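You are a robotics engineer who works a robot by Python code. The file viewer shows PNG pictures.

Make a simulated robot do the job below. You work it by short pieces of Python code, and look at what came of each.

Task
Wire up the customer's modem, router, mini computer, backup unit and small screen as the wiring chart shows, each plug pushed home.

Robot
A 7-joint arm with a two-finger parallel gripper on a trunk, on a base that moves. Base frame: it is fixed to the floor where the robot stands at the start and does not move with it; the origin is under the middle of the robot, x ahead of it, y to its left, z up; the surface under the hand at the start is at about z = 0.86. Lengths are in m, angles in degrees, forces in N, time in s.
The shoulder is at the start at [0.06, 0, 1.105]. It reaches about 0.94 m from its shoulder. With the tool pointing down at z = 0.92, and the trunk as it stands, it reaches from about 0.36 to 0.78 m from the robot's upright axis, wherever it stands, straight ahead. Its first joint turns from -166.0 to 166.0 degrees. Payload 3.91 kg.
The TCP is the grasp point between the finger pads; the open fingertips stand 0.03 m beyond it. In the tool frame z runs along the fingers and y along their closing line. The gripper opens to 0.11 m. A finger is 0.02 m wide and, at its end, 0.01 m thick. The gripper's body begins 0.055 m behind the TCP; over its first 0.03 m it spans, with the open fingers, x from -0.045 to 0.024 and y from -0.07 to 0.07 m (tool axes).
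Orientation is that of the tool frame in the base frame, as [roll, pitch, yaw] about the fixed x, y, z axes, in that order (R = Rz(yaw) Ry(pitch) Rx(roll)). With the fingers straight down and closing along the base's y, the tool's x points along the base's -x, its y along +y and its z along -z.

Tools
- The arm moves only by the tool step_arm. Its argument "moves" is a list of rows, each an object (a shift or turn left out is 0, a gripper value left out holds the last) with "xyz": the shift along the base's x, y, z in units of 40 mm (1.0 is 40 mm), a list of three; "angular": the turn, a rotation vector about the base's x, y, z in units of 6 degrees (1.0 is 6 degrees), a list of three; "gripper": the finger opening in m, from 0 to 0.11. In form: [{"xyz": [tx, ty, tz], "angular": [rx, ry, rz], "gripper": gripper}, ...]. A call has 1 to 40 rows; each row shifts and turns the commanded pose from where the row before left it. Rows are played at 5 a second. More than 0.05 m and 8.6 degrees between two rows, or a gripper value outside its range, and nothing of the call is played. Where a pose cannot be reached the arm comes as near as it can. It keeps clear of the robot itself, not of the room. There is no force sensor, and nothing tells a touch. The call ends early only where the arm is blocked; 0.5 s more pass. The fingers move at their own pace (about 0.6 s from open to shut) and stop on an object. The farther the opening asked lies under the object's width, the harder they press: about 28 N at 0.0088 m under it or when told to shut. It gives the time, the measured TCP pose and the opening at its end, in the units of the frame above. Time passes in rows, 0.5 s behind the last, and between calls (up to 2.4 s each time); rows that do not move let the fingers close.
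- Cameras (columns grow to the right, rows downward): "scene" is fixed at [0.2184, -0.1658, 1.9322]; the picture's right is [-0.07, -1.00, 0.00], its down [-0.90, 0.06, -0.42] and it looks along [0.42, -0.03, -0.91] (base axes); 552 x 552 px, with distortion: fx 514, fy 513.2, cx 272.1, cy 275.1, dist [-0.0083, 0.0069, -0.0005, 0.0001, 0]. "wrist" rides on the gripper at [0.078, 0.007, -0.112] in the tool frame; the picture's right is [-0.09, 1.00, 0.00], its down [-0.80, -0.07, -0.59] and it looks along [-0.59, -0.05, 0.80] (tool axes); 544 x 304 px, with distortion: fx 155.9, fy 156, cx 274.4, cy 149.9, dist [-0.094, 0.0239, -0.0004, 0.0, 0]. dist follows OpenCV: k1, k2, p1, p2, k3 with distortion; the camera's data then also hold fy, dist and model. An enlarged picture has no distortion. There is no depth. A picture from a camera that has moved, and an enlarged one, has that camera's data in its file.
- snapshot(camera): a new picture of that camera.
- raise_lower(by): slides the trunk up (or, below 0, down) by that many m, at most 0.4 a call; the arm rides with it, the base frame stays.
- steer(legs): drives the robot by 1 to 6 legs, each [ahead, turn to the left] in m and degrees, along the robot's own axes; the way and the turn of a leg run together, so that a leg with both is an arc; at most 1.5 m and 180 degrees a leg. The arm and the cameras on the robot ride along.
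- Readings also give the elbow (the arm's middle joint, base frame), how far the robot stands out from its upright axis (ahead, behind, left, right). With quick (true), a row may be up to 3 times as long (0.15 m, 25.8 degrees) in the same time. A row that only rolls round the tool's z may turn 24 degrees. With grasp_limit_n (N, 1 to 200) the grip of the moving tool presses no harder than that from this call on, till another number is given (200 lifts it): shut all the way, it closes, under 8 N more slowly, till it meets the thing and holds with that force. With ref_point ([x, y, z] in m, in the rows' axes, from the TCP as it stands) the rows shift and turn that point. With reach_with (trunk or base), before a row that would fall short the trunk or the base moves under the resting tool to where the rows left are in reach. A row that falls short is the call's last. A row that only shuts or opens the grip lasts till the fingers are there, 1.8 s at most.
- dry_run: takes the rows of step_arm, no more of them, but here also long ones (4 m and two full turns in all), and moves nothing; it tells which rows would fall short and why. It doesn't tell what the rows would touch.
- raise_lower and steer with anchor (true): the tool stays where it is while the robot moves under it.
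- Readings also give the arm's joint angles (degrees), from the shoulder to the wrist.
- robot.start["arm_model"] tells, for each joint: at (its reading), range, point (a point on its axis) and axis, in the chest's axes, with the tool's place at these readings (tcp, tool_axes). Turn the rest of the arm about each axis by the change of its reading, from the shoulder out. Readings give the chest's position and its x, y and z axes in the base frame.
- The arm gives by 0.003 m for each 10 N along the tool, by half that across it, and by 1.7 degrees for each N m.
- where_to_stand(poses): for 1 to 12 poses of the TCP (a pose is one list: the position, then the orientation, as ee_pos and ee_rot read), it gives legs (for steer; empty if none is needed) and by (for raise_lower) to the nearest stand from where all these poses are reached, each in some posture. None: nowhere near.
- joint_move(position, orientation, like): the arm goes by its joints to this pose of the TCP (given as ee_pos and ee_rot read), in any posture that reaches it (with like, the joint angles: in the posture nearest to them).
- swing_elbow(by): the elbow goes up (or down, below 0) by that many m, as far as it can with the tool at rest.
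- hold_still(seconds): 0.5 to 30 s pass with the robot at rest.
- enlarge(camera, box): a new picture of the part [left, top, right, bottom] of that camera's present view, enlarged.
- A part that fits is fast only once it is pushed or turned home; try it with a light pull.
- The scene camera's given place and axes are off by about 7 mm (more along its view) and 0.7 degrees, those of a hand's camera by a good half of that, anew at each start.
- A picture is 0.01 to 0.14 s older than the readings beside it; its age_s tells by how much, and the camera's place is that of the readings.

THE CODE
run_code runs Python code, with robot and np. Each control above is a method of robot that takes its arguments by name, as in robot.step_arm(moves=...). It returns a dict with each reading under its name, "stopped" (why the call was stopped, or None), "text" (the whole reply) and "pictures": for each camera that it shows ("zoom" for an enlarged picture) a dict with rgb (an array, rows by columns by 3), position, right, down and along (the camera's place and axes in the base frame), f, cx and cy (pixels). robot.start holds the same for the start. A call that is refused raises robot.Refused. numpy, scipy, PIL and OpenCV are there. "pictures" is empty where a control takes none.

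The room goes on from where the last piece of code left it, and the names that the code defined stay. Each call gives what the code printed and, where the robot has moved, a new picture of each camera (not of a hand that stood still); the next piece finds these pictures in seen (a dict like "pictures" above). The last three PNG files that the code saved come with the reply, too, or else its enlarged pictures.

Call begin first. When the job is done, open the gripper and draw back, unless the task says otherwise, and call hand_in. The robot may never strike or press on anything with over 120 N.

Request:
begin()

```text
The code runs in /workdir/runs/start0.
t: 0.0
ee_pos: [0.4088, 0.05, 1.2904]
ee_rot: [-180.0, 0.0, -179.9]
gripper_width: 0.11
joint angles: [-4.4, -5.6, 3.4, 100.4, 0.3, 85.3, 7.7]
elbow: [0.0628, 0.0003, 1.4895]
trunk travel left (down, up): [-0.55, 0.06]
robot x, y, heading: [-0.0011, -0.0017, -0.2]
stands out: [0.454, 0.25, 0.258, 0.258]
chest position: [-0.0001, 0.0003, 1.1045]
chest axes: [[1.0, 0.0, 0.0], [0.0, 1.0, -0.0001], [0.0, 0.0001, 1.0]]
at 0 s; pictures: scene, wrist
```

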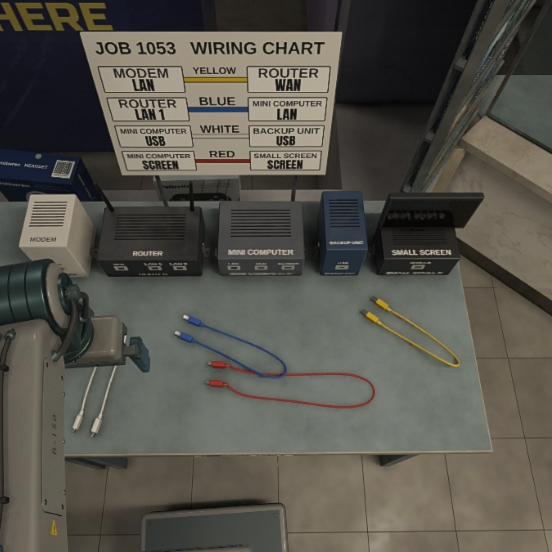

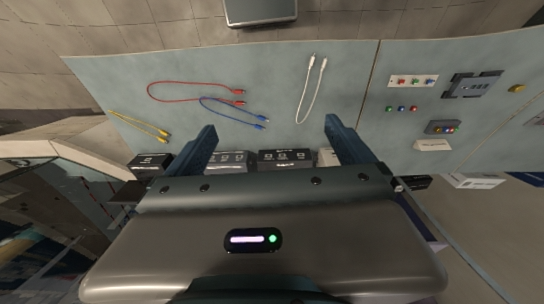

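```python
import json
print({k:v for k,v in robot.start.items() if k not in ('pictures',)})
from PIL import Image
def zs(cam,box,name):
    r=robot.enlarge(camera=cam,box=box)
    p=r['pictures']['zoom']
    Image.fromarray(p['rgb']).save(name)
    print({k:v for k,v in p.items() if k!='rgb'}, p['rgb'].shape)
    return p
zs('scene',[70,20,350,190],'a.png')
zs('scene',[10,180,220,300],'b.png')
zs('scene',[200,180,490,300],'c.png')
```

```text
{'stopped': None, 'text': 't: 0.0\nee_pos: [0.4088, 0.05, 1.2904]\nee_rot: [-180.0, 0.0, -179.9]\ngripper_width: 0.11\njoint angles: [-4.4, -5.6, 3.4, 100.4, 0.3, 85.3, 7.7]\nelbow: [0.0628, 0.0003, 1.4895]\ntrunk travel left (down, up): [-0.55, 0.06]\nrobot x, y, heading: [-0.0011, -0.0017, -0.2]\nstands out: [0.454, 0.25, 0.258, 0.258]\nchest position: [-0.0001, 0.0003, 1.1045]\nchest axes: [[1.0, 0.0, 0.0], [0.0, 1.0, -0.0001], [0.0, 0.0001, 1.0]]', 't': 0.0, 'ee_pos': [0.4088, 0.05, 1.2904], 'ee_rot': [-180.0, 0.0, -179.9], 'gripper_width': 0.11, 'joint angles': [-4.4, -5.6, 3.4, 100.4, 0.3, 85.3, 7.7], 'elbow': [0.0628, 0.0003, 1.4895], 'trunk travel left (down, up)': [-0.55, 0.06], 'robot x, y, heading': [-0.0011, -0.0017, -0.2], 'stands out': [0.454, 0.25, 0.258, 0.258], 'chest position': [-0.0001, 0.0003, 1.1045], 'chest axes': [[1.0, 0.0, 0.0], [0.0, 1.0, -0.0001], [0.0, 0.0001, 1.0]], 'arm_model': {'at': [-4.4, -5.64, 3.37, 100.37, 0.33, 85.28, 7.73], 'range': [[-164.0, 164.0], [-84.0, 118.0], [-147.0, 147.0], [2.0, 147.0], [-164.0, 164.0], [-115.0, 115.0], [-172.0, 172.0]], 'point': [[0.06, -0.0001, -0.1599], [0.06, -0.0001, 0.0001], [0.0488, -0.001, 0.1135], [0.06, 0.0021, 0.3819], [0.1737, 0.0177, 0.4104], [0.4087, 0.0496, 0.3907], [0.4087, 0.0497, 0.3207]], 'axis': [[0.0, 0.0001, -1.0], [-0.0768, 0.997, 0.0001], [-0.098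, -0.0076, 0.9952], [-0.135, 0.9908, -0.0057], [0.9875, 0.134, -0.0825], [-0.1345, 0.9909, 0.0001], [-0.0001, 0.0001, -1.0]], 'slides': [False, False, False, False, False, False, False], 'tcp': [0.4087, 0.0497, 0.1857], 'tool_axes': [[-1.0, 0.0, 0.0001], [0.0, 1.0, 0.0001], [-0.0001, 0.0001, -1.0]]}}
{'position': array([ 0.2184, -0.1658,  1.9322]), 'right': array([-0.0662, -0.9978,  0.    ]), 'down': array([-0.9044,  0.06  , -0.4224]), 'along': array([ 0.4215, -0.0279, -0.9064]), 'f': 1011.7, 'cx': 398.4, 'cy': 554.9, 'age_s': 0.073} (552, 552, 3)
{'position': array([ 0.2184, -0.1658,  1.9322]), 'right': array([-0.0662, -0.9978,  0.    ]), 'down': array([-0.9044,  0.06  , -0.4224]), 'along': array([ 0.4215, -0.0279, -0.9064]), 'f': 1348.4, 'cx': 688.7, 'cy': 368.0, 'age_s': 0.073} (552, 552, 3)
{'position': array([ 0.2184, -0.1658,  1.9322]), 'right': array([-0.0662, -0.9978,  0.    ]), 'down': array([-0.9044,  0.06  , -0.4224]), 'along': array([ 0.4215, -0.0279, -0.9064]), 'f': 977.5, 'cx': 137.1, 'cy': 342.8, 'age_s': 0.073} (552, 552, 3)
at 0 s; pictures: a.png, b.png, c.png
```

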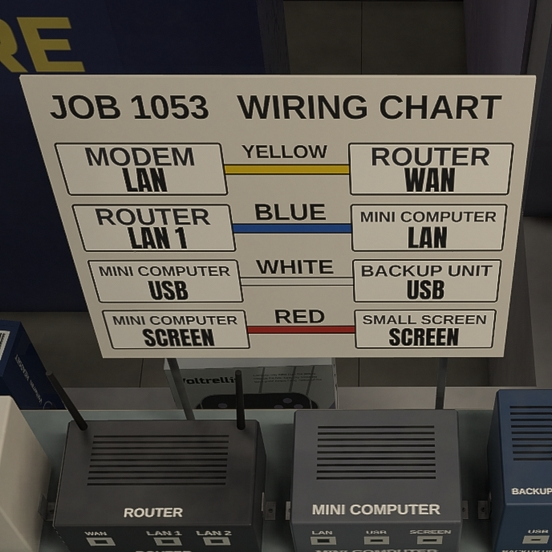

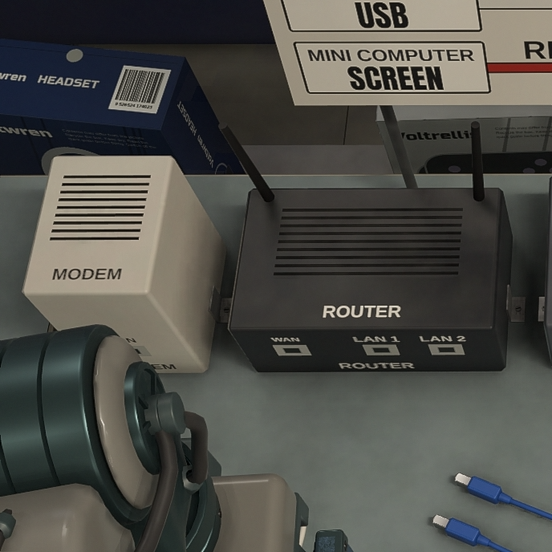

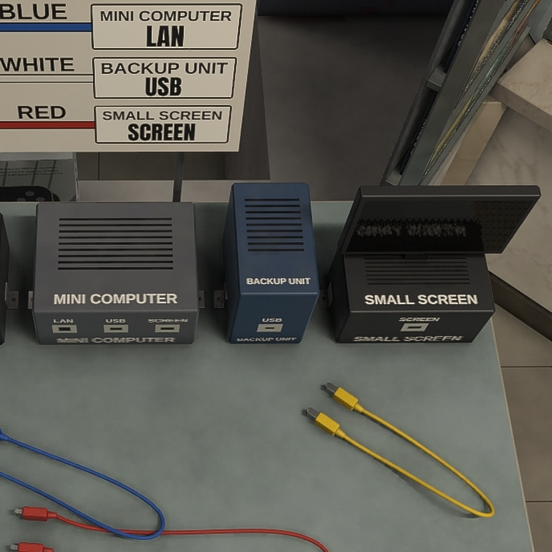

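```python
zs('scene',[160,300,250,400],'a.png')
zs('scene',[345,280,435,370],'b.png')
zs('scene',[215,230,310,300],'c.png')
```

```text
{'position': array([ 0.2184, -0.1658,  1.9322]), 'right': array([-0.0662, -0.9978,  0.    ]), 'down': array([-0.9044,  0.06  , -0.4224]), 'along': array([ 0.4215, -0.0279, -0.9064]), 'f': 2827.8, 'cx': 645.5, 'cy': -137.2, 'age_s': 0.073} (552, 552, 3)
{'position': array([ 0.2184, -0.1658,  1.9322]), 'right': array([-0.0662, -0.9978,  0.    ]), 'down': array([-0.9044,  0.06  , -0.4224]), 'along': array([ 0.4215, -0.0279, -0.9064]), 'f': 3143.7, 'cx': -445.6, 'cy': -30.2, 'age_s': 0.073} (552, 552, 3)
{'position': array([ 0.2184, -0.1658,  1.9322]), 'right': array([-0.0662, -0.9978,  0.    ]), 'down': array([-0.9044,  0.06  , -0.4224]), 'along': array([ 0.4215, -0.0279, -0.9064]), 'f': 2986.4, 'cx': 331.8, 'cy': 334.7, 'age_s': 0.073} (552, 552, 3)
at 0 s; pictures: a.png, b.png, c.png
```

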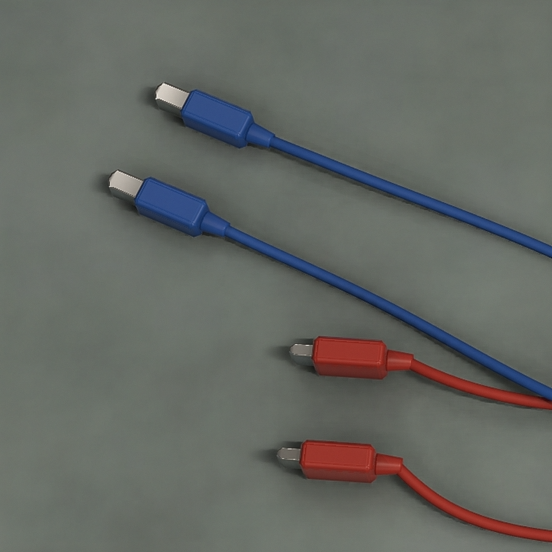

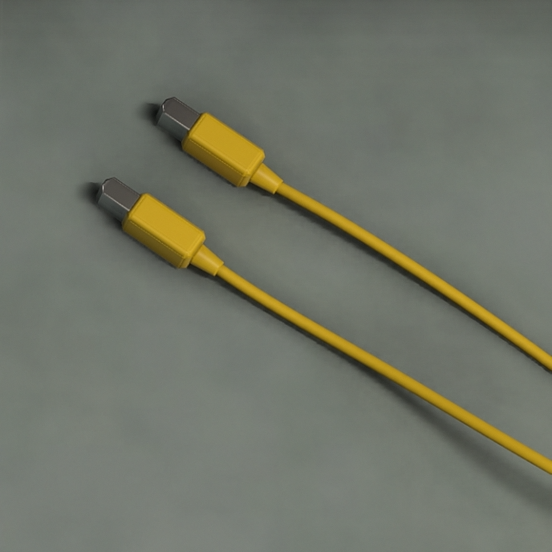

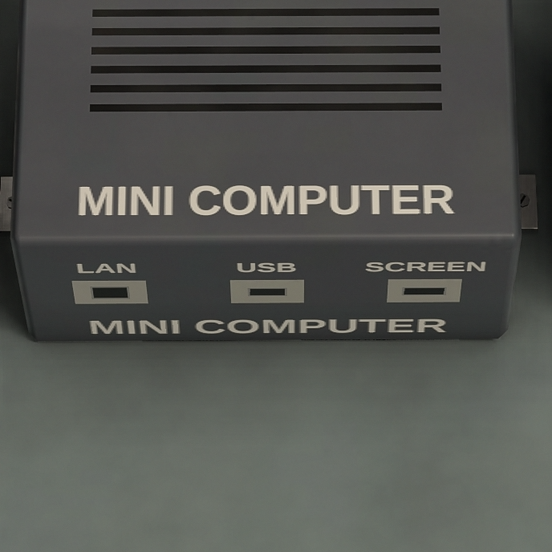

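```python
import cv2
from scipy.spatial.transform import Rotation as Rot
np.set_printoptions(precision=4,suppress=True,linewidth=160)
S0=robot.start['pictures']['scene']; W0=robot.start['pictures']['wrist']
print({k:v for k,v in S0.items() if k!='rgb'}); print({k:v for k,v in W0.items() if k!='rgb'})
def ray(p,u,v):
    if 'dist' in p and p['dist'] is not None:
        K=np.array([[p['f'],0,p['cx']],[0,p.get('fy',p['f']),p['cy']],[0,0,1]])
        x,y=cv2.undistortPoints(np.array([[[u,v]]],float),K,np.array(p['dist'],float))[0,0]
    else:
        x,y=(u-p['cx'])/p['f'],(v-p['cy'])/p['f']
    d=np.array(p['along'])+x*np.array(p['right'])+y*np.array(p['down'])
    return np.array(p['position']),d/np.linalg.norm(d)
def onz(p,u,v,z):
    o,d=ray(p,u,v); return o+d*(z-o[2])/d[2]
def onx(p,u,v,x):
    o,d=ray(p,u,v); return o+d*(x-o[0])/d[0]
for n,(u,v) in dict(b1=(193,320),b2=(184,336),r1=(217,364),r2=(216,384),y1=(382,303),y2=(372,317),w1=(78,424),w2=(96,425),
  modemBR=(88,276),routBL=(105,276),routBR=(201,276),miniBL=(220,275),miniBR=(301,275),bkBL=(321,275),bkBR=(359,275),scrBL=(382,275),scrBR=(447,275),tabFR=(492,451),tabFL=(66,456),tabBR=(460,200),redloop=(374,390),blueloop=(286,372),yloop=(459,365)).items():
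    print(n,onz(S0,u,v,0.86))
```

```text
{'position': array([ 0.2184, -0.1658,  1.9322]), 'right': array([-0.0662, -0.9978,  0.    ]), 'down': array([-0.9044,  0.06  , -0.4224]), 'along': array([ 0.4215, -0.0279, -0.9064]), 'f': 514.0, 'cx': 272.1, 'cy': 275.1, 'fy': 513.2, 'dist': array([-0.0083,  0.0069, -0.0005,  0.0001,  0.    ]), 'model': 'radial', 'age_s': 0.073}
{'position': array([0.33  , 0.0571, 1.4029]), 'right': array([ 0.0873,  0.9962, -0.0009]), 'down': array([ 0.8006, -0.0697,  0.5951]), 'along': array([ 0.5927, -0.0527, -0.8036]), 'f': 155.9, 'cx': 274.4, 'cy': 149.9, 'fy': 156.0, 'dist': array([-0.094 ,  0.0239, -0.0004,  0.    ,  0.    ]), 'model': 'radial', 'age_s': 0.03}
b1 [ 0.6191 -0.017   0.86  ]
b2 [0.5832 0.0027 0.86  ]
r1 [ 0.5159 -0.0678  0.86  ]
r2 [ 0.4731 -0.0648  0.86  ]
y1 [ 0.6316 -0.4404  0.86  ]
y2 [ 0.5998 -0.4131  0.86  ]
w1 [0.4096 0.2166 0.86  ]
w2 [0.4052 0.1799 0.86  ]
modemBR [0.7427 0.2242 0.86  ]
routBL [0.7401 0.1851 0.86  ]
routBR [ 0.7255 -0.0355  0.86  ]
miniBL [ 0.7252 -0.0792  0.86  ]
miniBR [ 0.7128 -0.2652  0.86  ]
bkBL [ 0.7098 -0.3111  0.86  ]
bkBR [ 0.704  -0.3984  0.86  ]
scrBL [ 0.7005 -0.4513  0.86  ]
scrBR [ 0.6905 -0.6008  0.86  ]
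tabFR [ 0.3024 -0.6094  0.86  ]
tabFL [0.3489 0.2347 0.86  ]
tabBR [ 0.8908 -0.6758  0.86  ]
redloop [ 0.4387 -0.3933  0.86  ]
blueloop [ 0.4889 -0.2132  0.86  ]
yloop [ 0.4794 -0.582   0.86  ]
at 0 s; pictures: none, as the robot has not moved
```

```python
def Rm(e): return Rot.from_euler('xyz',e,degrees=True).as_matrix()
def Eu(R): return Rot.from_matrix(R).as_euler('xyz',degrees=True)
RD=np.array([[-1,0,0],[0,1,0],[0,0,-1.]])
def Rz(a): return Rot.from_euler('z',a,degrees=True).as_matrix()
def Ry(a): return Rot.from_euler('y',a,degrees=True).as_matrix()
def Rx(a): return Rot.from_euler('x',a,degrees=True).as_matrix()
def tool(yaw=0,tilt=0,roll=0):
    # yaw: heading of the -x tool direction; tilt: fingers lean toward heading; roll about heading
    return Rz(yaw)@Rx(roll)@Ry(-tilt)@RD
ST={'r':robot.start}
CMD={'p':np.array(robot.start['ee_pos']),'R':Rm(robot.start['ee_rot'])}
def cur():
    r=ST['r']; return np.array(r['ee_pos']),Rm(r['ee_rot'])
def rows_to(p0,R0,p1,R1,step=0.03,ang=6,g=None):
    dp=np.array(p1)-p0; rv=Rot.from_matrix(R1@R0.T).as_rotvec(degrees=True)
    n=int(max(1,np.ceil(np.linalg.norm(dp)/step),np.ceil(np.linalg.norm(rv)/ang)))
    rows=[]
    for i in range(n):
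        row={'xyz':(dp/n/0.04).tolist(),'angular':(rv/n/6).tolist()}
        if g is not None: row['gripper']=g
        rows.append(row)
    return rows
def rep(r):
    print('t',r['t'],'pos',r['ee_pos'],'rot',r['ee_rot'],'w',r['gripper_width'],'q',r['joint angles'],'stop',r['stopped'])
def play(rows,**kw):
    r=None
    for i in range(0,len(rows),40):
        r=robot.step_arm(moves=rows[i:i+40],**kw); ST['r']=r
        if r['stopped']: print('STOPPED',r['text']); break
    return r
def go(p,R=None,step=0.03,ang=6,g=None,quiet=False,**kw):
    p0,R0=cur()
    if R is None: R=R0
    r=play(rows_to(p0,R0,np.array(p,float),R,step,ang,g),**kw)
    p1,R1=cur()
    if not quiet:
        rep(r); print('   err mm',(p1-np.array(p))*1000,'deg',Rot.from_matrix(R1@R.T).as_rotvec(degrees=True))
    return r
print(tool(0,30))
r=go([0.50,-0.02,1.05],tool(0,0))
print(r['text'])
```

```text
[[-0.866  0.     0.5  ]
 [ 0.     1.     0.   ]
 [-0.5    0.    -0.866]]
t 2.4 pos [0.5007, -0.0208, 1.0503] rot [-180.0, -0.1, -179.9] w 0.11 q [1.5, 17.7, -1.3, 113.1, 0.6, 49.2, -3.2] stop None
   err mm [ 0.7 -0.8  0.3] deg [-0.0001  0.1     0.1   ]
t: 2.4
ee_pos: [0.5007, -0.0208, 1.0503]
ee_rot: [-180.0, -0.1, -179.9]
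gripper_width: 0.11
joint angles: [1.5, 17.7, -1.3, 113.1, 0.6, 49.2, -3.2]
elbow: [0.2117, -0.0064, 1.4568]
joints allow a turn about the tool's z of: [230.0, -230.0]
trunk travel left (down, up): [-0.55, 0.06]
robot x, y, heading: [-0.0011, -0.0017, -0.2]
stands out: [0.548, 0.25, 0.258, 0.258]
chest position: [-0.0004, 0.0003, 1.1046]
chest axes: [[1.0, 0.0, 0.0003], [0.0, 1.0, -0.0001], [-0.0003, 0.0001, 1.0]]
at 2 s; pictures: scene, wrist
```

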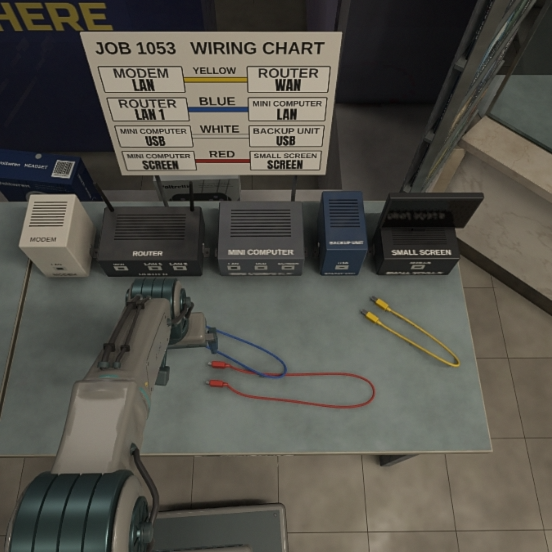

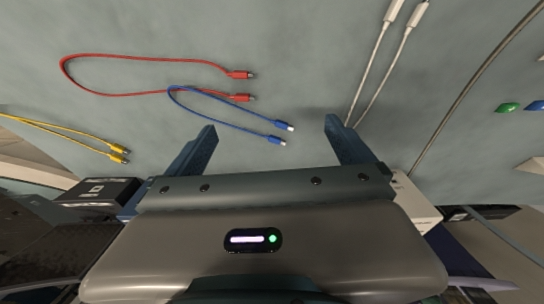

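```python
def zs(cam,box,name=None,pr=False):
    r=robot.enlarge(camera=cam,box=[int(round(b)) for b in box])
    p=r['pictures']['zoom']
    if name: Image.fromarray(p['rgb']).save(name)
    if pr: print({k:v for k,v in p.items() if k!='rgb'}, p['rgb'].shape)
    return p
def proj(p,X):
    d=np.array(X,float)-np.array(p['position'])
    x,y,z=d@np.array(p['right']),d@np.array(p['down']),d@np.array(p['along'])
    x/=z;y/=z
    if p.get('dist') is not None:
        k1,k2,p1,p2,k3=p['dist']; r2=x*x+y*y; s=1+k1*r2+k2*r2*r2+k3*r2**3
        x,y=x*s+2*p1*x*y+p2*(r2+2*x*x), y*s+p1*(r2+2*y*y)+2*p2*x*y
    return np.array([p['cx']+p['f']*x,p['cy']+p.get('fy',p['f'])*y])
def zat(cam,X,half,name=None,pr=False,hh=None):
    p=robot.snapshot(camera=cam)['pictures'][cam]
    u,v=proj(p,X); hh=hh or half
    H,W=p['rgb'].shape[:2]
    u=min(max(u,half),W-half); v=min(max(v,hh),H-hh)
    return zs(cam,[u-half,v-hh,u+half,v+hh],name,pr)
r=go([0.56,-0.03,0.95],tool(0,0))
za=zat('wrist',[0.60,-0.01,0.866],45,'a.png',True)
zb=zat('wrist',[0.495,-0.065,0.866],55,'b.png',True)
```

```text
t 3.6 pos [0.5585, -0.0293, 0.9489] rot [-180.0, -0.1, -179.9] w 0.11 q [2.5, 34.3, -1.1, 105.7, 1.0, 40.1, -4.2] stop None
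   err mm [-1.5  0.7 -1.1] deg [-0.0001  0.1     0.1   ]
{'position': array([ 0.4797, -0.0211,  1.0607]), 'right': array([ 0.0869,  0.9962, -0.0006]), 'down': array([ 0.802 , -0.0696,  0.5932]), 'along': array([ 0.591, -0.052, -0.805]), 'f': 520.1, 'cx': 221.3, 'cy': 201.6, 'age_s': 0.056} (307, 544, 3)
{'position': array([ 0.4797, -0.0211,  1.0607]), 'right': array([ 0.0869,  0.9962, -0.0006]), 'down': array([ 0.802 , -0.0696,  0.5932]), 'along': array([ 0.591, -0.052, -0.805]), 'f': 389.1, 'cx': 374.5, 'cy': 394.7, 'age_s': 0.056} (307, 544, 3)
at 4 s; pictures: scene, wrist, a.png, b.png
```

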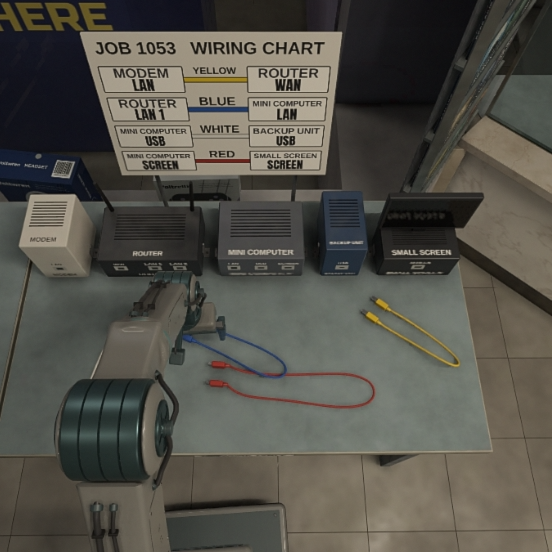

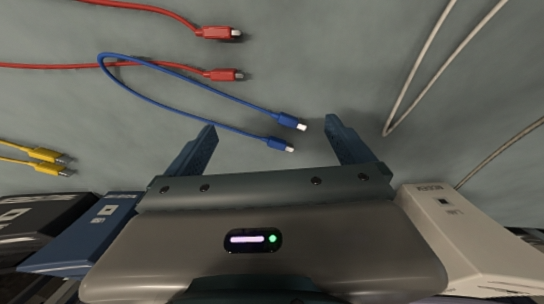

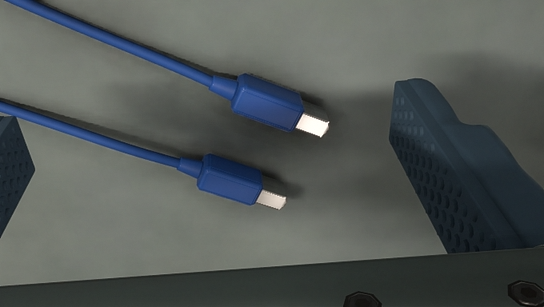

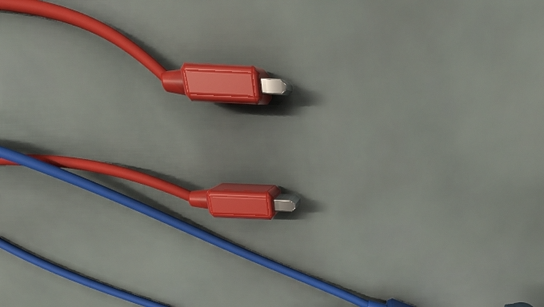

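```python
za=zs('wrist',[245,106,335,156],'a.png',True)
zb=zs('wrist',[180,10,270,60],'b.png',True)
zc=zs('wrist',[180,50,270,100],'c.png',True)
```

```text
{'position': array([ 0.4797, -0.0211,  1.0607]), 'right': array([ 0.0869,  0.9962, -0.0006]), 'down': array([ 0.802 , -0.0696,  0.5932]), 'along': array([ 0.591, -0.052, -0.805]), 'f': 926.3, 'cx': 176.3, 'cy': 268.3, 'age_s': 0.056} (307, 544, 3)
{'position': array([ 0.4797, -0.0211,  1.0607]), 'right': array([ 0.0869,  0.9962, -0.0006]), 'down': array([ 0.802 , -0.0696,  0.5932]), 'along': array([ 0.591, -0.052, -0.805]), 'f': 797.8, 'cx': 547.0, 'cy': 780.6, 'age_s': 0.056} (307, 544, 3)
{'position': array([ 0.4797, -0.0211,  1.0607]), 'right': array([ 0.0869,  0.9962, -0.0006]), 'down': array([ 0.802 , -0.0696,  0.5932]), 'along': array([ 0.591, -0.052, -0.805]), 'f': 851.4, 'cx': 559.3, 'cy': 581.9, 'age_s': 0.056} (307, 544, 3)
at 4 s; pictures: a.png, b.png, c.png
```

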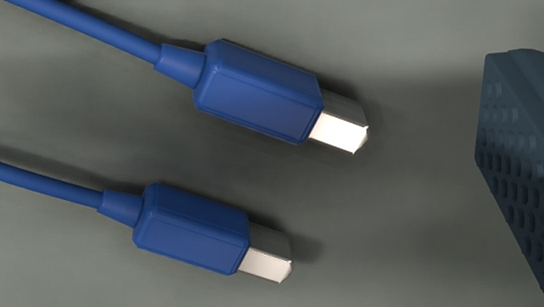

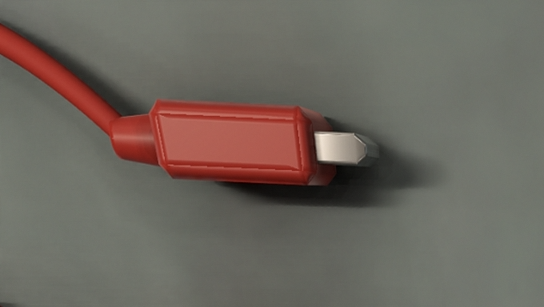

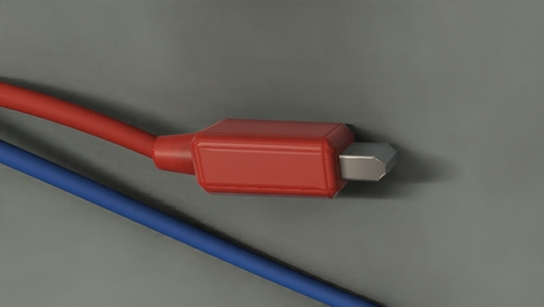

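```python
r=go([0.58,0.0,0.98],tool(-3.5,15))
r=go([0.66,0.06,0.95],tool(-3.5,35))
print(r['text'])
```

```text
t 4.7 pos [0.5789, 0.0006, 0.9814] rot [180.0, 15.1, 176.3] w 0.11 q [-3.0, 28.0, -3.1, 111.9, 1.1, 24.9, 3.2] stop None
   err mm [-1.1  0.6  1.4] deg [-0.0063 -0.0998 -0.2   ]
t 6.0 pos [0.6631, 0.0579, 0.9507] rot [179.9, 35.2, 176.2] w 0.11 q [-17.6, 37.9, -12.6, 108.3, 0.8, 0.0, 12.8] stop None
   err mm [ 3.1 -2.1  0.7] deg [ 0.0689 -0.2048 -0.2425]
t: 6.0
ee_pos: [0.6631, 0.0579, 0.9507]
ee_rot: [179.9, 35.2, 176.2]
gripper_width: 0.11
joint angles: [-17.6, 37.9, -12.6, 108.3, 0.8, 0.0, 12.8]
elbow: [0.3134, 0.0692, 1.3821]
joints allow a turn about the tool's z of: [320.0, -350.0]
trunk travel left (down, up): [-0.55, 0.06]
robot x, y, heading: [-0.0011, -0.0017, -0.2]
stands out: [0.691, 0.25, 0.258, 0.258]
chest position: [-0.0003, -0.0001, 1.1046]
chest axes: [[1.0, 0.0001, 0.0002], [-0.0001, 1.0, 0.0003], [-0.0002, -0.0003, 1.0]]
at 6 s; pictures: scene, wrist
```

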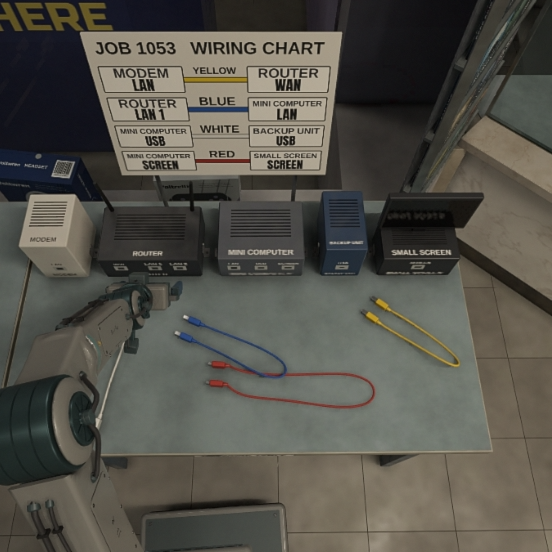

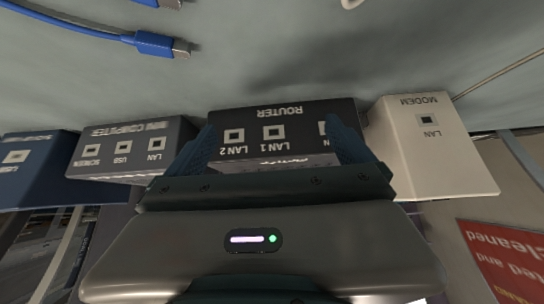

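```python
P={}
P['r1']=zs('wrist',[210,108,300,158],'a.png',True)
zb=zs('wrist',[120,20,210,70],'b.png',True)
P['m1']=zs('wrist',[75,120,175,176],'c.png',True)
```

```text
{'position': array([0.5347, 0.0742, 0.9972]), 'right': array([0.1324, 0.9899, 0.0522]), 'down': array([ 0.3065, -0.0909,  0.9475]), 'along': array([ 0.9426, -0.1094, -0.3154]), 'f': 925.3, 'cx': 390.8, 'cy': 256.1, 'age_s': 0.034} (307, 544, 3)
{'position': array([0.5347, 0.0742, 0.9972]), 'right': array([0.1324, 0.9899, 0.0522]), 'down': array([ 0.3065, -0.0909,  0.9475]), 'along': array([ 0.9426, -0.1094, -0.3154]), 'f': 802.2, 'cx': 881.3, 'cy': 734.3, 'age_s': 0.034} (307, 544, 3)
{'position': array([0.5347, 0.0742, 0.9972]), 'right': array([0.1324, 0.9899, 0.0522]), 'down': array([ 0.3065, -0.0909,  0.9475]), 'along': array([ 0.9426, -0.1094, -0.3154]), 'f': 728.0, 'cx': 1025.9, 'cy': 162.5, 'age_s': 0.034} (307, 544, 3)
at 6 s; pictures: a.png, b.png, c.png
```

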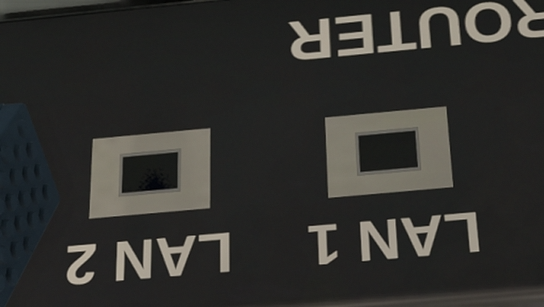

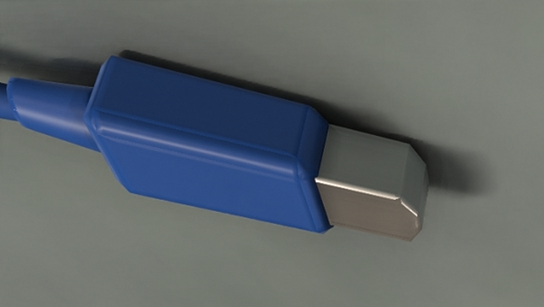

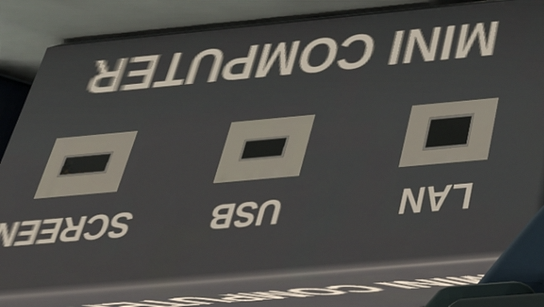

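```python
import time
r=go([0.56,0.16,0.99],tool(-3.5,10))
r=go([0.43,0.20,0.95],tool(0,0))
za=zat('wrist',[0.41,0.20,0.866],60,'a.png',True,hh=33)
zb=zat('scene',[0.43,0.20,1.02],80,'b.png',True)
```

```text
t 7.7 pos [0.5589, 0.1614, 0.9877] rot [179.9, 9.8, 176.7] w 0.11 q [-28.6, 30.2, -11.7, 106.4, 3.9, 34.9, 19.3] stop None
   err mm [-1.1  1.4 -2.3] deg [0.1102 0.1938 0.2172]
t 9.2 pos [0.429, 0.1996, 0.9504] rot [179.9, 0.3, 179.7] w 0.11 q [-34.7, 26.0, -7.4, 121.8, 6.0, 32.2, 23.2] stop None
   err mm [-1.  -0.4  0.4] deg [ 0.0992 -0.3003 -0.2997]
{'position': array([0.3508, 0.207 , 1.0616]), 'right': array([0.0941, 0.9956, 0.0004]), 'down': array([ 0.7972, -0.0755,  0.599 ]), 'along': array([ 0.5964, -0.0561, -0.8008]), 'f': 677.2, 'cx': 278.5, 'cy': 404.6, 'age_s': 0.048} (307, 544, 3)
{'position': array([ 0.2184, -0.1658,  1.9322]), 'right': array([-0.0662, -0.9978,  0.    ]), 'down': array([-0.9044,  0.06  , -0.4224]), 'along': array([ 0.4215, -0.0279, -0.9064]), 'f': 1763.2, 'cx': 936.3, 'cy': -144.0, 'age_s': 0.057} (552, 552, 3)
at 9 s; pictures: scene, wrist, a.png, b.png
```

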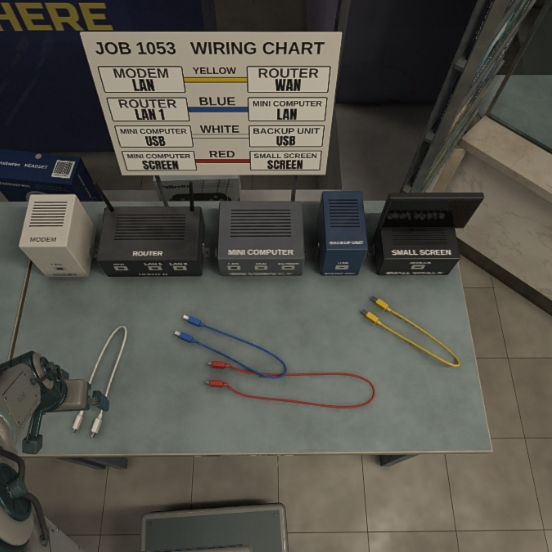

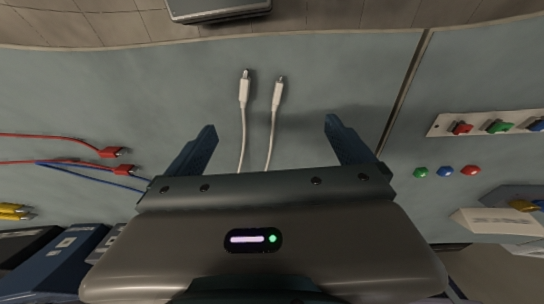

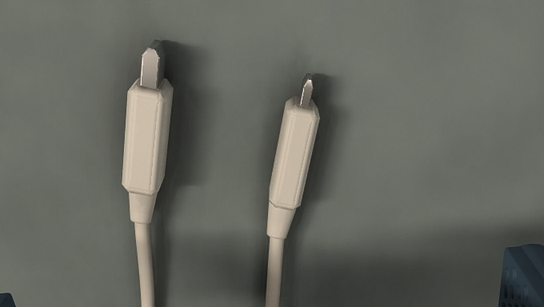

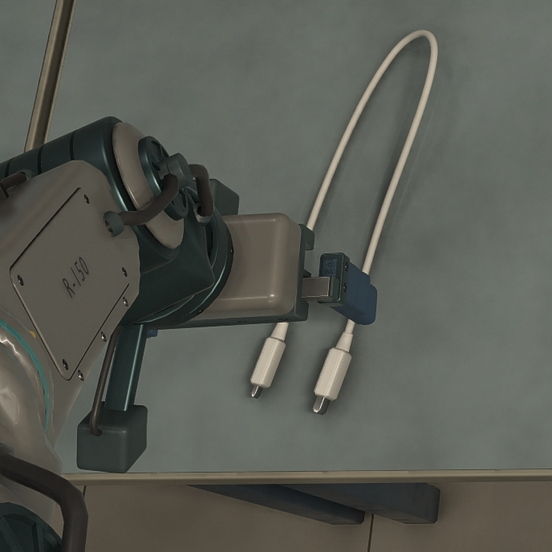

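```python
r=go([0.52,0.12,1.0],tool(0,0))
r=robot.raise_lower(by=-0.12,anchor=True); ST['r']=r; rep(r)
sa=zs('scene',[35,225,127,317],'a.png',True)
sb=zs('scene',[120,225,212,317],None,True)
sc=zs('scene',[215,225,307,317],None,True)
sd=zs('scene',[295,225,387,317],'b.png',True)
se=zs('scene',[372,225,464,317],'c.png',True)
```

```text
t 10.7 pos [0.5208, 0.1213, 1.0006] rot [179.8, -0.4, -179.8] w 0.11 q [-21.3, 26.8, -8.5, 108.6, 5.8, 45.3, 9.4] stop None
   err mm [0.8 1.3 0.6] deg [0.1993 0.4003 0.1993]
t 13.2 pos [0.5206, 0.1218, 1.0018] rot [179.9, -0.4, -179.9] w 0.11 q [-23.4, 17.6, -11.0, 100.4, 4.0, 62.6, 10.9] stop None
{'position': array([ 0.2184, -0.1658,  1.9322]), 'right': array([-0.0662, -0.9978,  0.    ]), 'down': array([-0.9044,  0.06  , -0.4224]), 'along': array([ 0.4215, -0.0279, -0.9064]), 'f': 3073.9, 'cx': 1420.1, 'cy': 300.1, 'age_s': 0.101} (552, 552, 3)
{'position': array([ 0.2184, -0.1658,  1.9322]), 'right': array([-0.0662, -0.9978,  0.    ]), 'down': array([-0.9044,  0.06  , -0.4224]), 'along': array([ 0.4215, -0.0279, -0.9064]), 'f': 3076.6, 'cx': 911.3, 'cy': 300.2, 'age_s': 0.101} (552, 552, 3)
{'position': array([ 0.2184, -0.1658,  1.9322]), 'right': array([-0.0662, -0.9978,  0.    ]), 'down': array([-0.9044,  0.06  , -0.4224]), 'along': array([ 0.4215, -0.0279, -0.9064]), 'f': 3079.4, 'cx': 342.4, 'cy': 300.5, 'age_s': 0.101} (552, 552, 3)
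{'position': array([ 0.2184, -0.1658,  1.9322]), 'right': array([-0.0662, -0.9978,  0.    ]), 'down': array([-0.9044,  0.06  , -0.4224]), 'along': array([ 0.4215, -0.0279, -0.9064]), 'f': 3079.4, 'cx': -136.9, 'cy': 300.5, 'age_s': 0.101} (552, 552, 3)
{'position': array([ 0.2184, -0.1658,  1.9322]), 'right': array([-0.0662, -0.9978,  0.    ]), 'down': array([-0.9044,  0.06  , -0.4224]), 'along': array([ 0.4215, -0.0279, -0.9064]), 'f': 3076.6, 'cx': -598.0, 'cy': 300.2, 'age_s': 0.101} (552, 552, 3)
at 13 s; pictures: scene, wrist, a.png, b.png, c.png
```

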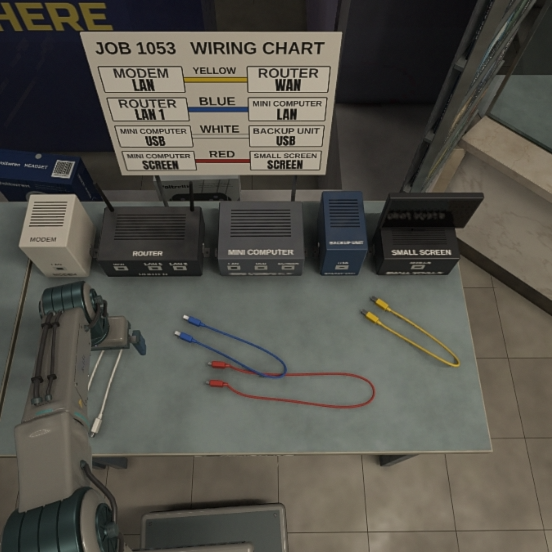

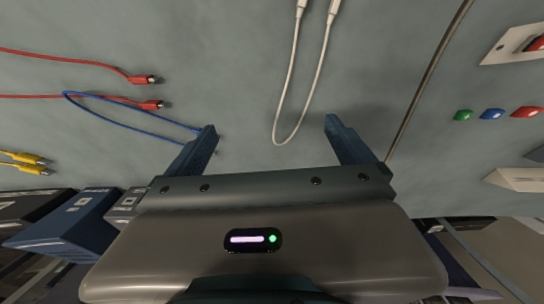

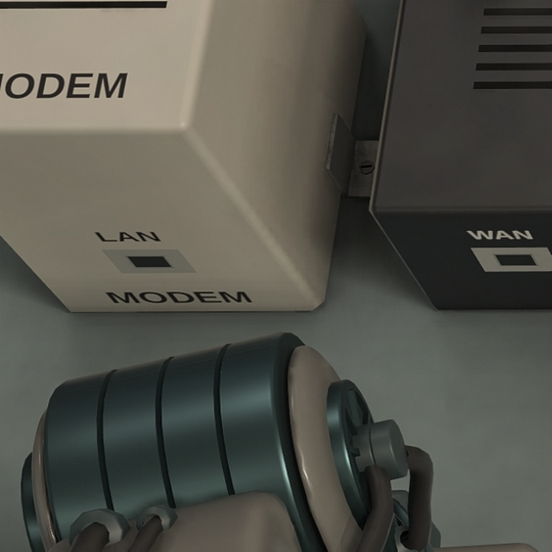

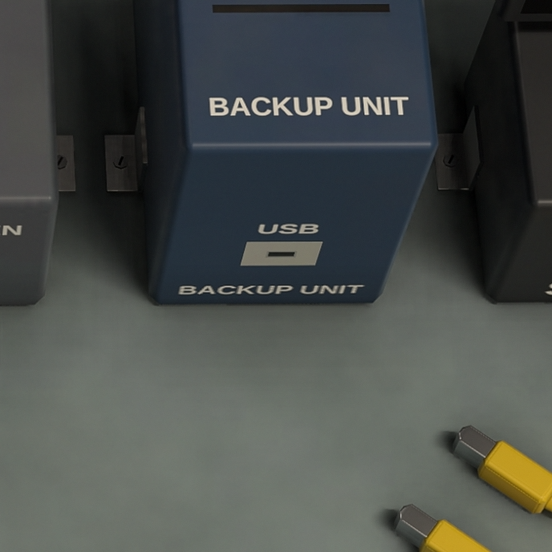

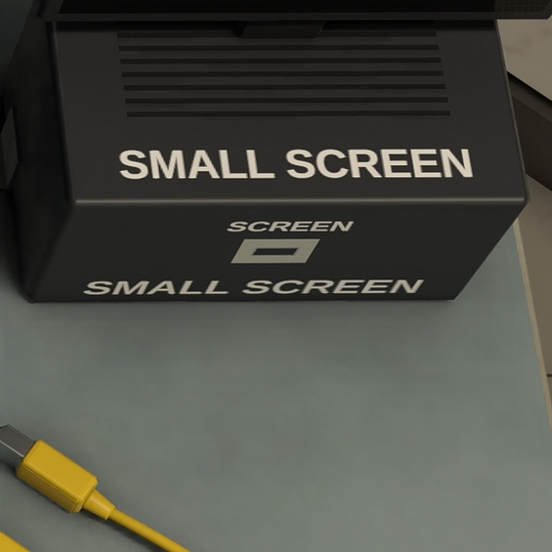

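```python
def tri(rays):
    A=np.zeros((3,3));b=np.zeros(3)
    for o,d in rays:
        M=np.eye(3)-np.outer(d,d);A+=M;b+=M@o
    X=np.linalg.solve(A,b)
    return X,[np.linalg.norm((np.eye(3)-np.outer(d,d))@(X-o))*1000 for o,d in rays]
print(tri([ray(P['r1'],388,151),ray(S0,154,268)]))
print(tri([ray(P['m1'],448,132),ray(S0,234,268)]))
PORT0={}
for n,(p,u,v) in dict(modem=(sa,149,261),wan=(sa,515,259),lan1=(S0,154,268),lan2=(S0,180,268),mlan=(S0,234,268),musb=(S0,261,267.7),mscr=(S0,288,267.6),bk=(sd,281,254),scr=(se,275,251)).items():
    PORT0[n]=onz(p,u,v,0.903); print(n,PORT0[n])
VIEWS=[]
def grab(names,est=None):
    est=est or PORT0
    w=robot.snapshot(camera='wrist'); full=w['pictures']['wrist']
    p,R=np.array(w.get('ee_pos',ST['r']['ee_pos'])),Rm(w.get('ee_rot',ST['r']['ee_rot']))
    out={'full':full,'p':p,'R':R,'z':{}}
    for n in names:
        u,v=proj(full,est[n])
        if 50<u<494 and 28<v<165:
            out['z'][n]=zs('wrist',[u-45,v-25,u+45,v+25])
    VIEWS.append(out); return out
def sheet(ims,name,cols=3,scale=1.0):
    h,w=ims[0].shape[:2]
    rows=(len(ims)+cols-1)//cols
    S=np.zeros((rows*h,cols*w,3),np.uint8)
    for i,im in enumerate(ims): S[i//cols*h:i//cols*h+im.shape[0],i%cols*w:i%cols*w+im.shape[1]]=im
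    if scale!=1: S=cv2.resize(S,None,fx=scale,fy=scale,interpolation=cv2.INTER_AREA)
    Image.fromarray(S).save(name)
r=go([0.64,0.20,0.95],tool(-3.5,30))
v=grab(list(PORT0)); print(v['z'].keys())
sheet([z['rgb'] for z in v['z'].values()],'a.png',2)
```

```text
(array([0.7262, 0.0572, 0.9101]), [np.float64(4.8320049109104755), np.float64(4.8320049109105705)])
(array([ 0.7131, -0.1158,  0.913 ]), [np.float64(2.138542936486687), np.float64(2.13854293648675)])
modem [0.7443 0.2728 0.903 ]
wan [0.7361 0.1371 0.903 ]
lan1 [0.7318 0.0635 0.903 ]
lan2 [0.728  0.0058 0.903 ]
mlan [ 0.72   -0.1141  0.903 ]
musb [ 0.7168 -0.1741  0.903 ]
mscr [ 0.7131 -0.234   0.903 ]
bk [ 0.7057 -0.3536  0.903 ]
scr [ 0.6957 -0.5227  0.903 ]
t 14.8 pos [0.6398, 0.2, 0.9496] rot [-179.4, 30.1, 177.1] w 0.11 q [-37.0, 29.6, -18.4, 97.4, -9.3, 27.5, 33.4] stop None
   err mm [-0.2  0.  -0.4] deg [-0.5241 -0.0709  0.2995]
dict_keys(['modem', 'wan', 'lan1', 'lan2', 'mlan', 'musb'])
at 15 s; pictures: scene, wrist, a.png
```

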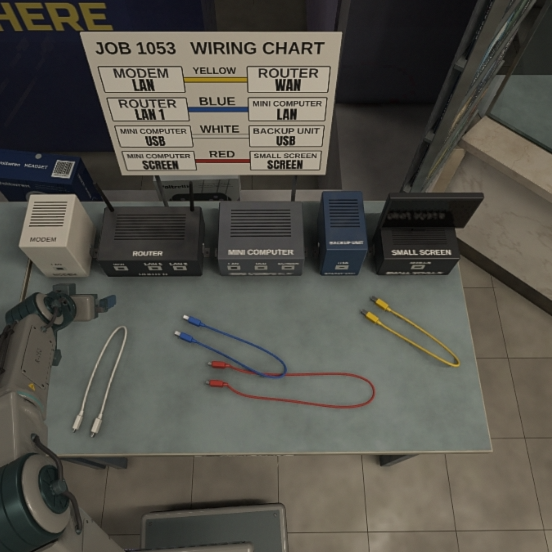

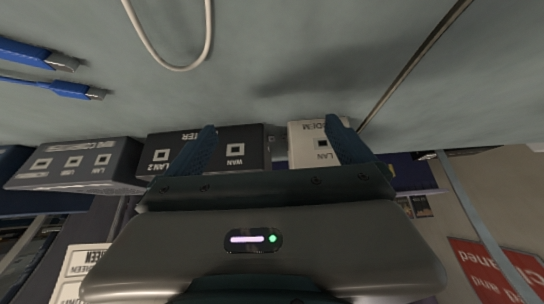

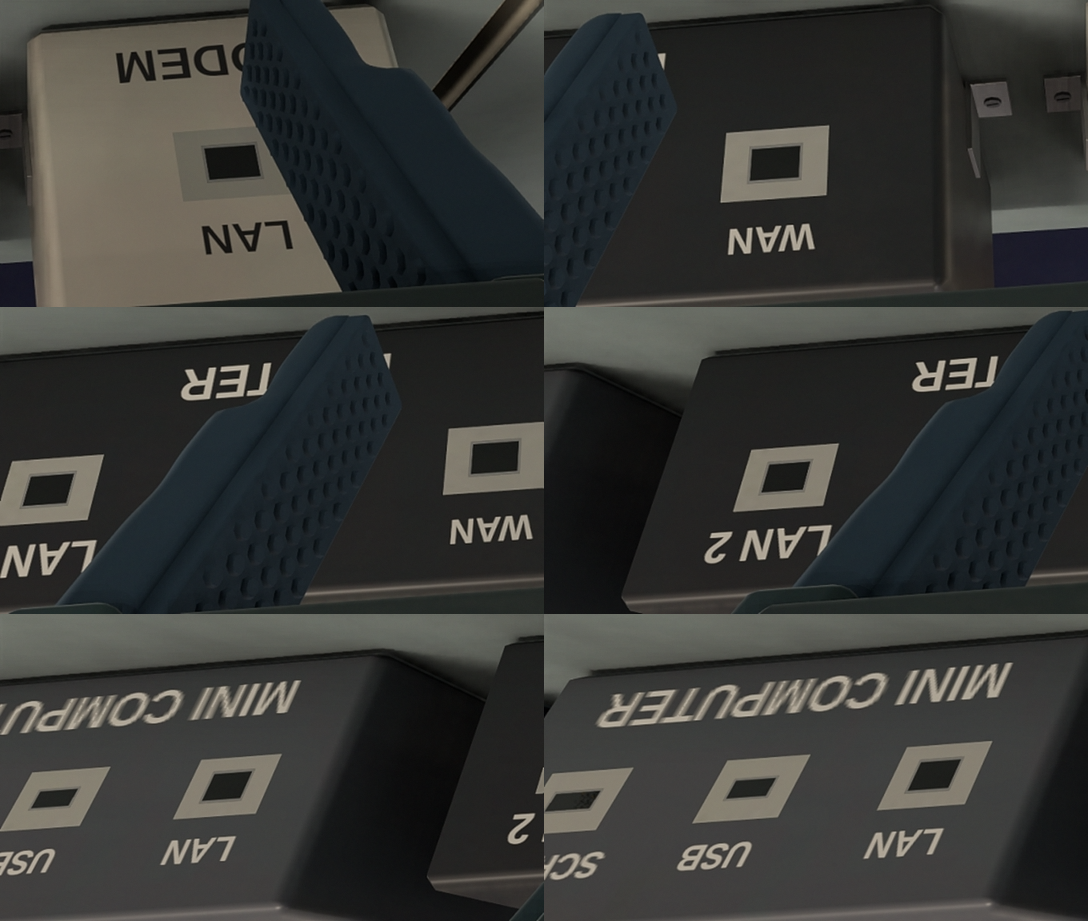

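```python
poses=[([0.66,0.255,0.93],(-3.5,30,0)),([0.63,0.22,0.97],(20,25,15)),([0.63,0.17,0.96],(-28,25,-15)),([0.67,0.135,0.925],(-3.5,28,0)),
([0.58,0.12,1.03],(-3.5,25,0)),([0.63,0.07,0.965],(22,30,-18)),([0.665,0.065,0.925],(-3.5,30,0)),([0.62,0.04,0.965],(-30,30,18)),([0.64,0.0,0.98],(-3.5,12,0)),
([0.62,-0.06,0.955],(-3.5,42,0)),([0.655,-0.11,0.925],(-3.5,30,0)),([0.61,-0.15,0.965],(22,25,15)),([0.65,-0.175,0.925],(-3.5,30,0)),([0.61,-0.16,0.965],(-32,25,-18)),([0.645,-0.235,0.925],(-3.5,30,0)),([0.56,-0.24,1.02],(-10,28,0))]
for p,a in poses:
    r=go(p,tool(*a))
    if r['stopped']: break
    v=grab(list(PORT0)); print('  ',list(v['z'].keys()))
sheet([v['full']['rgb'] for v in VIEWS],'a.png',4,0.6)
```

```text
t 16.0 pos [0.6608, 0.2531, 0.9307] rot [180.0, 30.1, 176.3] w 0.11 q [-40.3, 36.6, -18.6, 88.9, -8.6, 30.2, 37.9] stop None
   err mm [ 0.8 -1.9  0.7] deg [-0.0063 -0.0998 -0.2   ]
   ['modem', 'wan', 'lan1', 'lan2']
t 17.4 pos [0.6295, 0.2187, 0.9681] rot [163.3, 24.2, -166.9] w 0.11 q [-3.3, 28.5, 17.0, 94.9, 13.3, 33.6, -9.8] stop None
   err mm [-0.5 -1.3 -1.9] deg [ 0.2284 -0.0567  0.0757]
   ['modem', 'wan', 'lan1']
t 19.9 pos [0.6298, 0.1711, 0.9628] rot [-163.8, 24.2, 158.4] w 0.11 q [-40.8, 36.7, -22.4, 83.4, -18.0, 58.1, 57.2] stop None
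   err mm [-0.2  1.1  2.8] deg [ 0.1907 -0.1895 -0.3711]
   ['modem', 'wan', 'lan1', 'lan2', 'mlan', 'musb', 'mscr', 'bk', 'scr']
t 21.4 pos [0.6694, 0.1357, 0.9235] rot [-179.7, 27.9, 176.8] w 0.11 q [-20.7, 32.0, -7.2, 95.8, -11.3, 26.3, 27.6] stop None
   err mm [-0.6  0.7 -1.5] deg [-0.2587  0.1153  0.1594]
   ['modem', 'wan', 'lan1', 'lan2', 'mlan']
t 22.9 pos [0.5824, 0.1194, 1.0315] rot [-180.0, 24.9, 176.6] w 0.11 q [-21.5, 13.5, -6.4, 104.4, -10.4, 38.9, 25.7] stop None
   err mm [ 2.4 -0.6  1.5] deg [0.006  0.0998 0.1   ]
   ['modem', 'wan', 'lan1', 'lan2', 'mlan', 'musb', 'mscr', 'bk']
t 24.6 pos [0.6285, 0.0715, 0.9633] rot [-159.5, 28.3, -147.7] w 0.11 q [-15.3, 20.4, -6.0, 109.5, -23.0, 18.2, 3.1] stop None
   err mm [-1.5  1.5 -1.7] deg [-0.0013  0.11    0.2153]
   ['wan', 'lan1', 'lan2', 'mlan', 'musb']
t 26.3 pos [0.6639, 0.0647, 0.9255] rot [179.9, 30.0, 175.9] w 0.11 q [-12.9, 28.9, -6.4, 101.5, -8.2, 20.6, 19.1] stop None
   err mm [-1.1 -0.3  0.5] deg [ 0.0864 -0.0057 -0.55  ]
   ['modem', 'wan', 'lan1', 'lan2', 'mlan', 'musb']
t 28.0 pos [0.6198, 0.0381, 0.9639] rot [159.3, 28.3, 140.2] w 0.11 q [-16.4, 18.9, -13.2, 112.4, 1.8, 14.8, 38.3] stop None
   err mm [-0.2 -1.9 -1.1] deg [ 0.1511 -0.0043  0.3797]
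   ['wan', 'lan1', 'lan2']
t 29.9 pos [0.6409, 0.0021, 0.9815] rot [-179.5, 12.3, 176.6] w 0.11 q [-1.6, 27.3, -1.5, 89.5, -0.6, 50.9, 4.1] stop None
   err mm [0.9 2.1 1.5] deg [-0.506  -0.27   -0.0052]
   ['modem', 'wan', 'lan1', 'lan2', 'mlan', 'musb', 'mscr', 'bk']
t 31.5 pos [0.6191, -0.0611, 0.9536] rot [179.7, 42.1, 176.4] w 0.11 q [14.5, 18.7, 8.5, 117.7, 5.1, 1.9, -9.0] stop None
   err mm [-0.9 -1.1 -1.4] deg [ 0.2161 -0.1136  0.1009]
   ['modem', 'wan', 'lan1', 'lan2', 'mlan', 'musb', 'mscr', 'bk']
t 32.5 pos [0.6558, -0.1102, 0.9267] rot [-179.9, 29.9, 176.6] w 0.11 q [17.3, 28.4, 7.0, 102.3, 2.8, 19.8, -11.2] stop None
   err mm [ 0.8 -0.2  1.7] deg [-0.0805  0.105   0.0501]
   ['wan', 'lan1', 'lan2', 'mlan', 'musb', 'mscr', 'bk']
t 34.2 pos [0.6099, -0.1494, 0.9646] rot [163.3, 23.9, -165.0] w 0.11 q [46.9, 33.0, 31.2, 91.9, 14.4, 50.9, -48.2] stop None
   err mm [-0.1  0.6 -0.4] deg [ 0.1525  0.2408 -0.0249]
   ['modem', 'wan', 'lan1', 'lan2', 'mlan', 'musb', 'mscr']
t 35.9 pos [0.6504, -0.1759, 0.9244] rot [-179.8, 30.1, 176.5] w 0.11 q [27.5, 30.4, 11.2, 99.4, 5.3, 21.7, -20.2] stop None
   err mm [ 0.4 -0.9 -0.6] deg [-0.1789 -0.0892 -0.1002]
   ['lan1', 'lan2', 'mlan', 'musb', 'mscr', 'bk']
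t 37.5 pos [0.6109, -0.1586, 0.9648] rot [-160.3, 23.9, 156.1] w 0.11 q [-14.5, 28.8, -29.1, 98.3, -18.0, 39.7, 30.9] stop None
   err mm [ 0.9  1.4 -0.2] deg [-0.0618 -0.1923 -0.0903]
   ['mlan', 'musb', 'mscr', 'bk', 'scr']
t 39.2 pos [0.6449, -0.2348, 0.9253] rot [-180.0, 29.9, 176.8] w 0.11 q [35.3, 32.8, 13.5, 95.4, 8.9, 24.9, -29.7] stop None
   err mm [-0.1  0.2  0.3] deg [0.0058 0.0998 0.3   ]
   ['lan2', 'mlan', 'musb', 'mscr', 'bk', 'scr']
t 40.7 pos [0.5591, -0.2414, 1.0197] rot [-179.9, 27.8, 170.1] w 0.11 q [37.7, 16.0, 10.4, 103.7, 9.8, 34.3, -25.2] stop None
   err mm [-0.9 -1.4 -0.3] deg [-0.0525  0.2123  0.0532]
   ['lan1', 'lan2', 'mlan', 'musb', 'mscr', 'bk', 'scr']
at 41 s; pictures: scene, wrist, a.png
```

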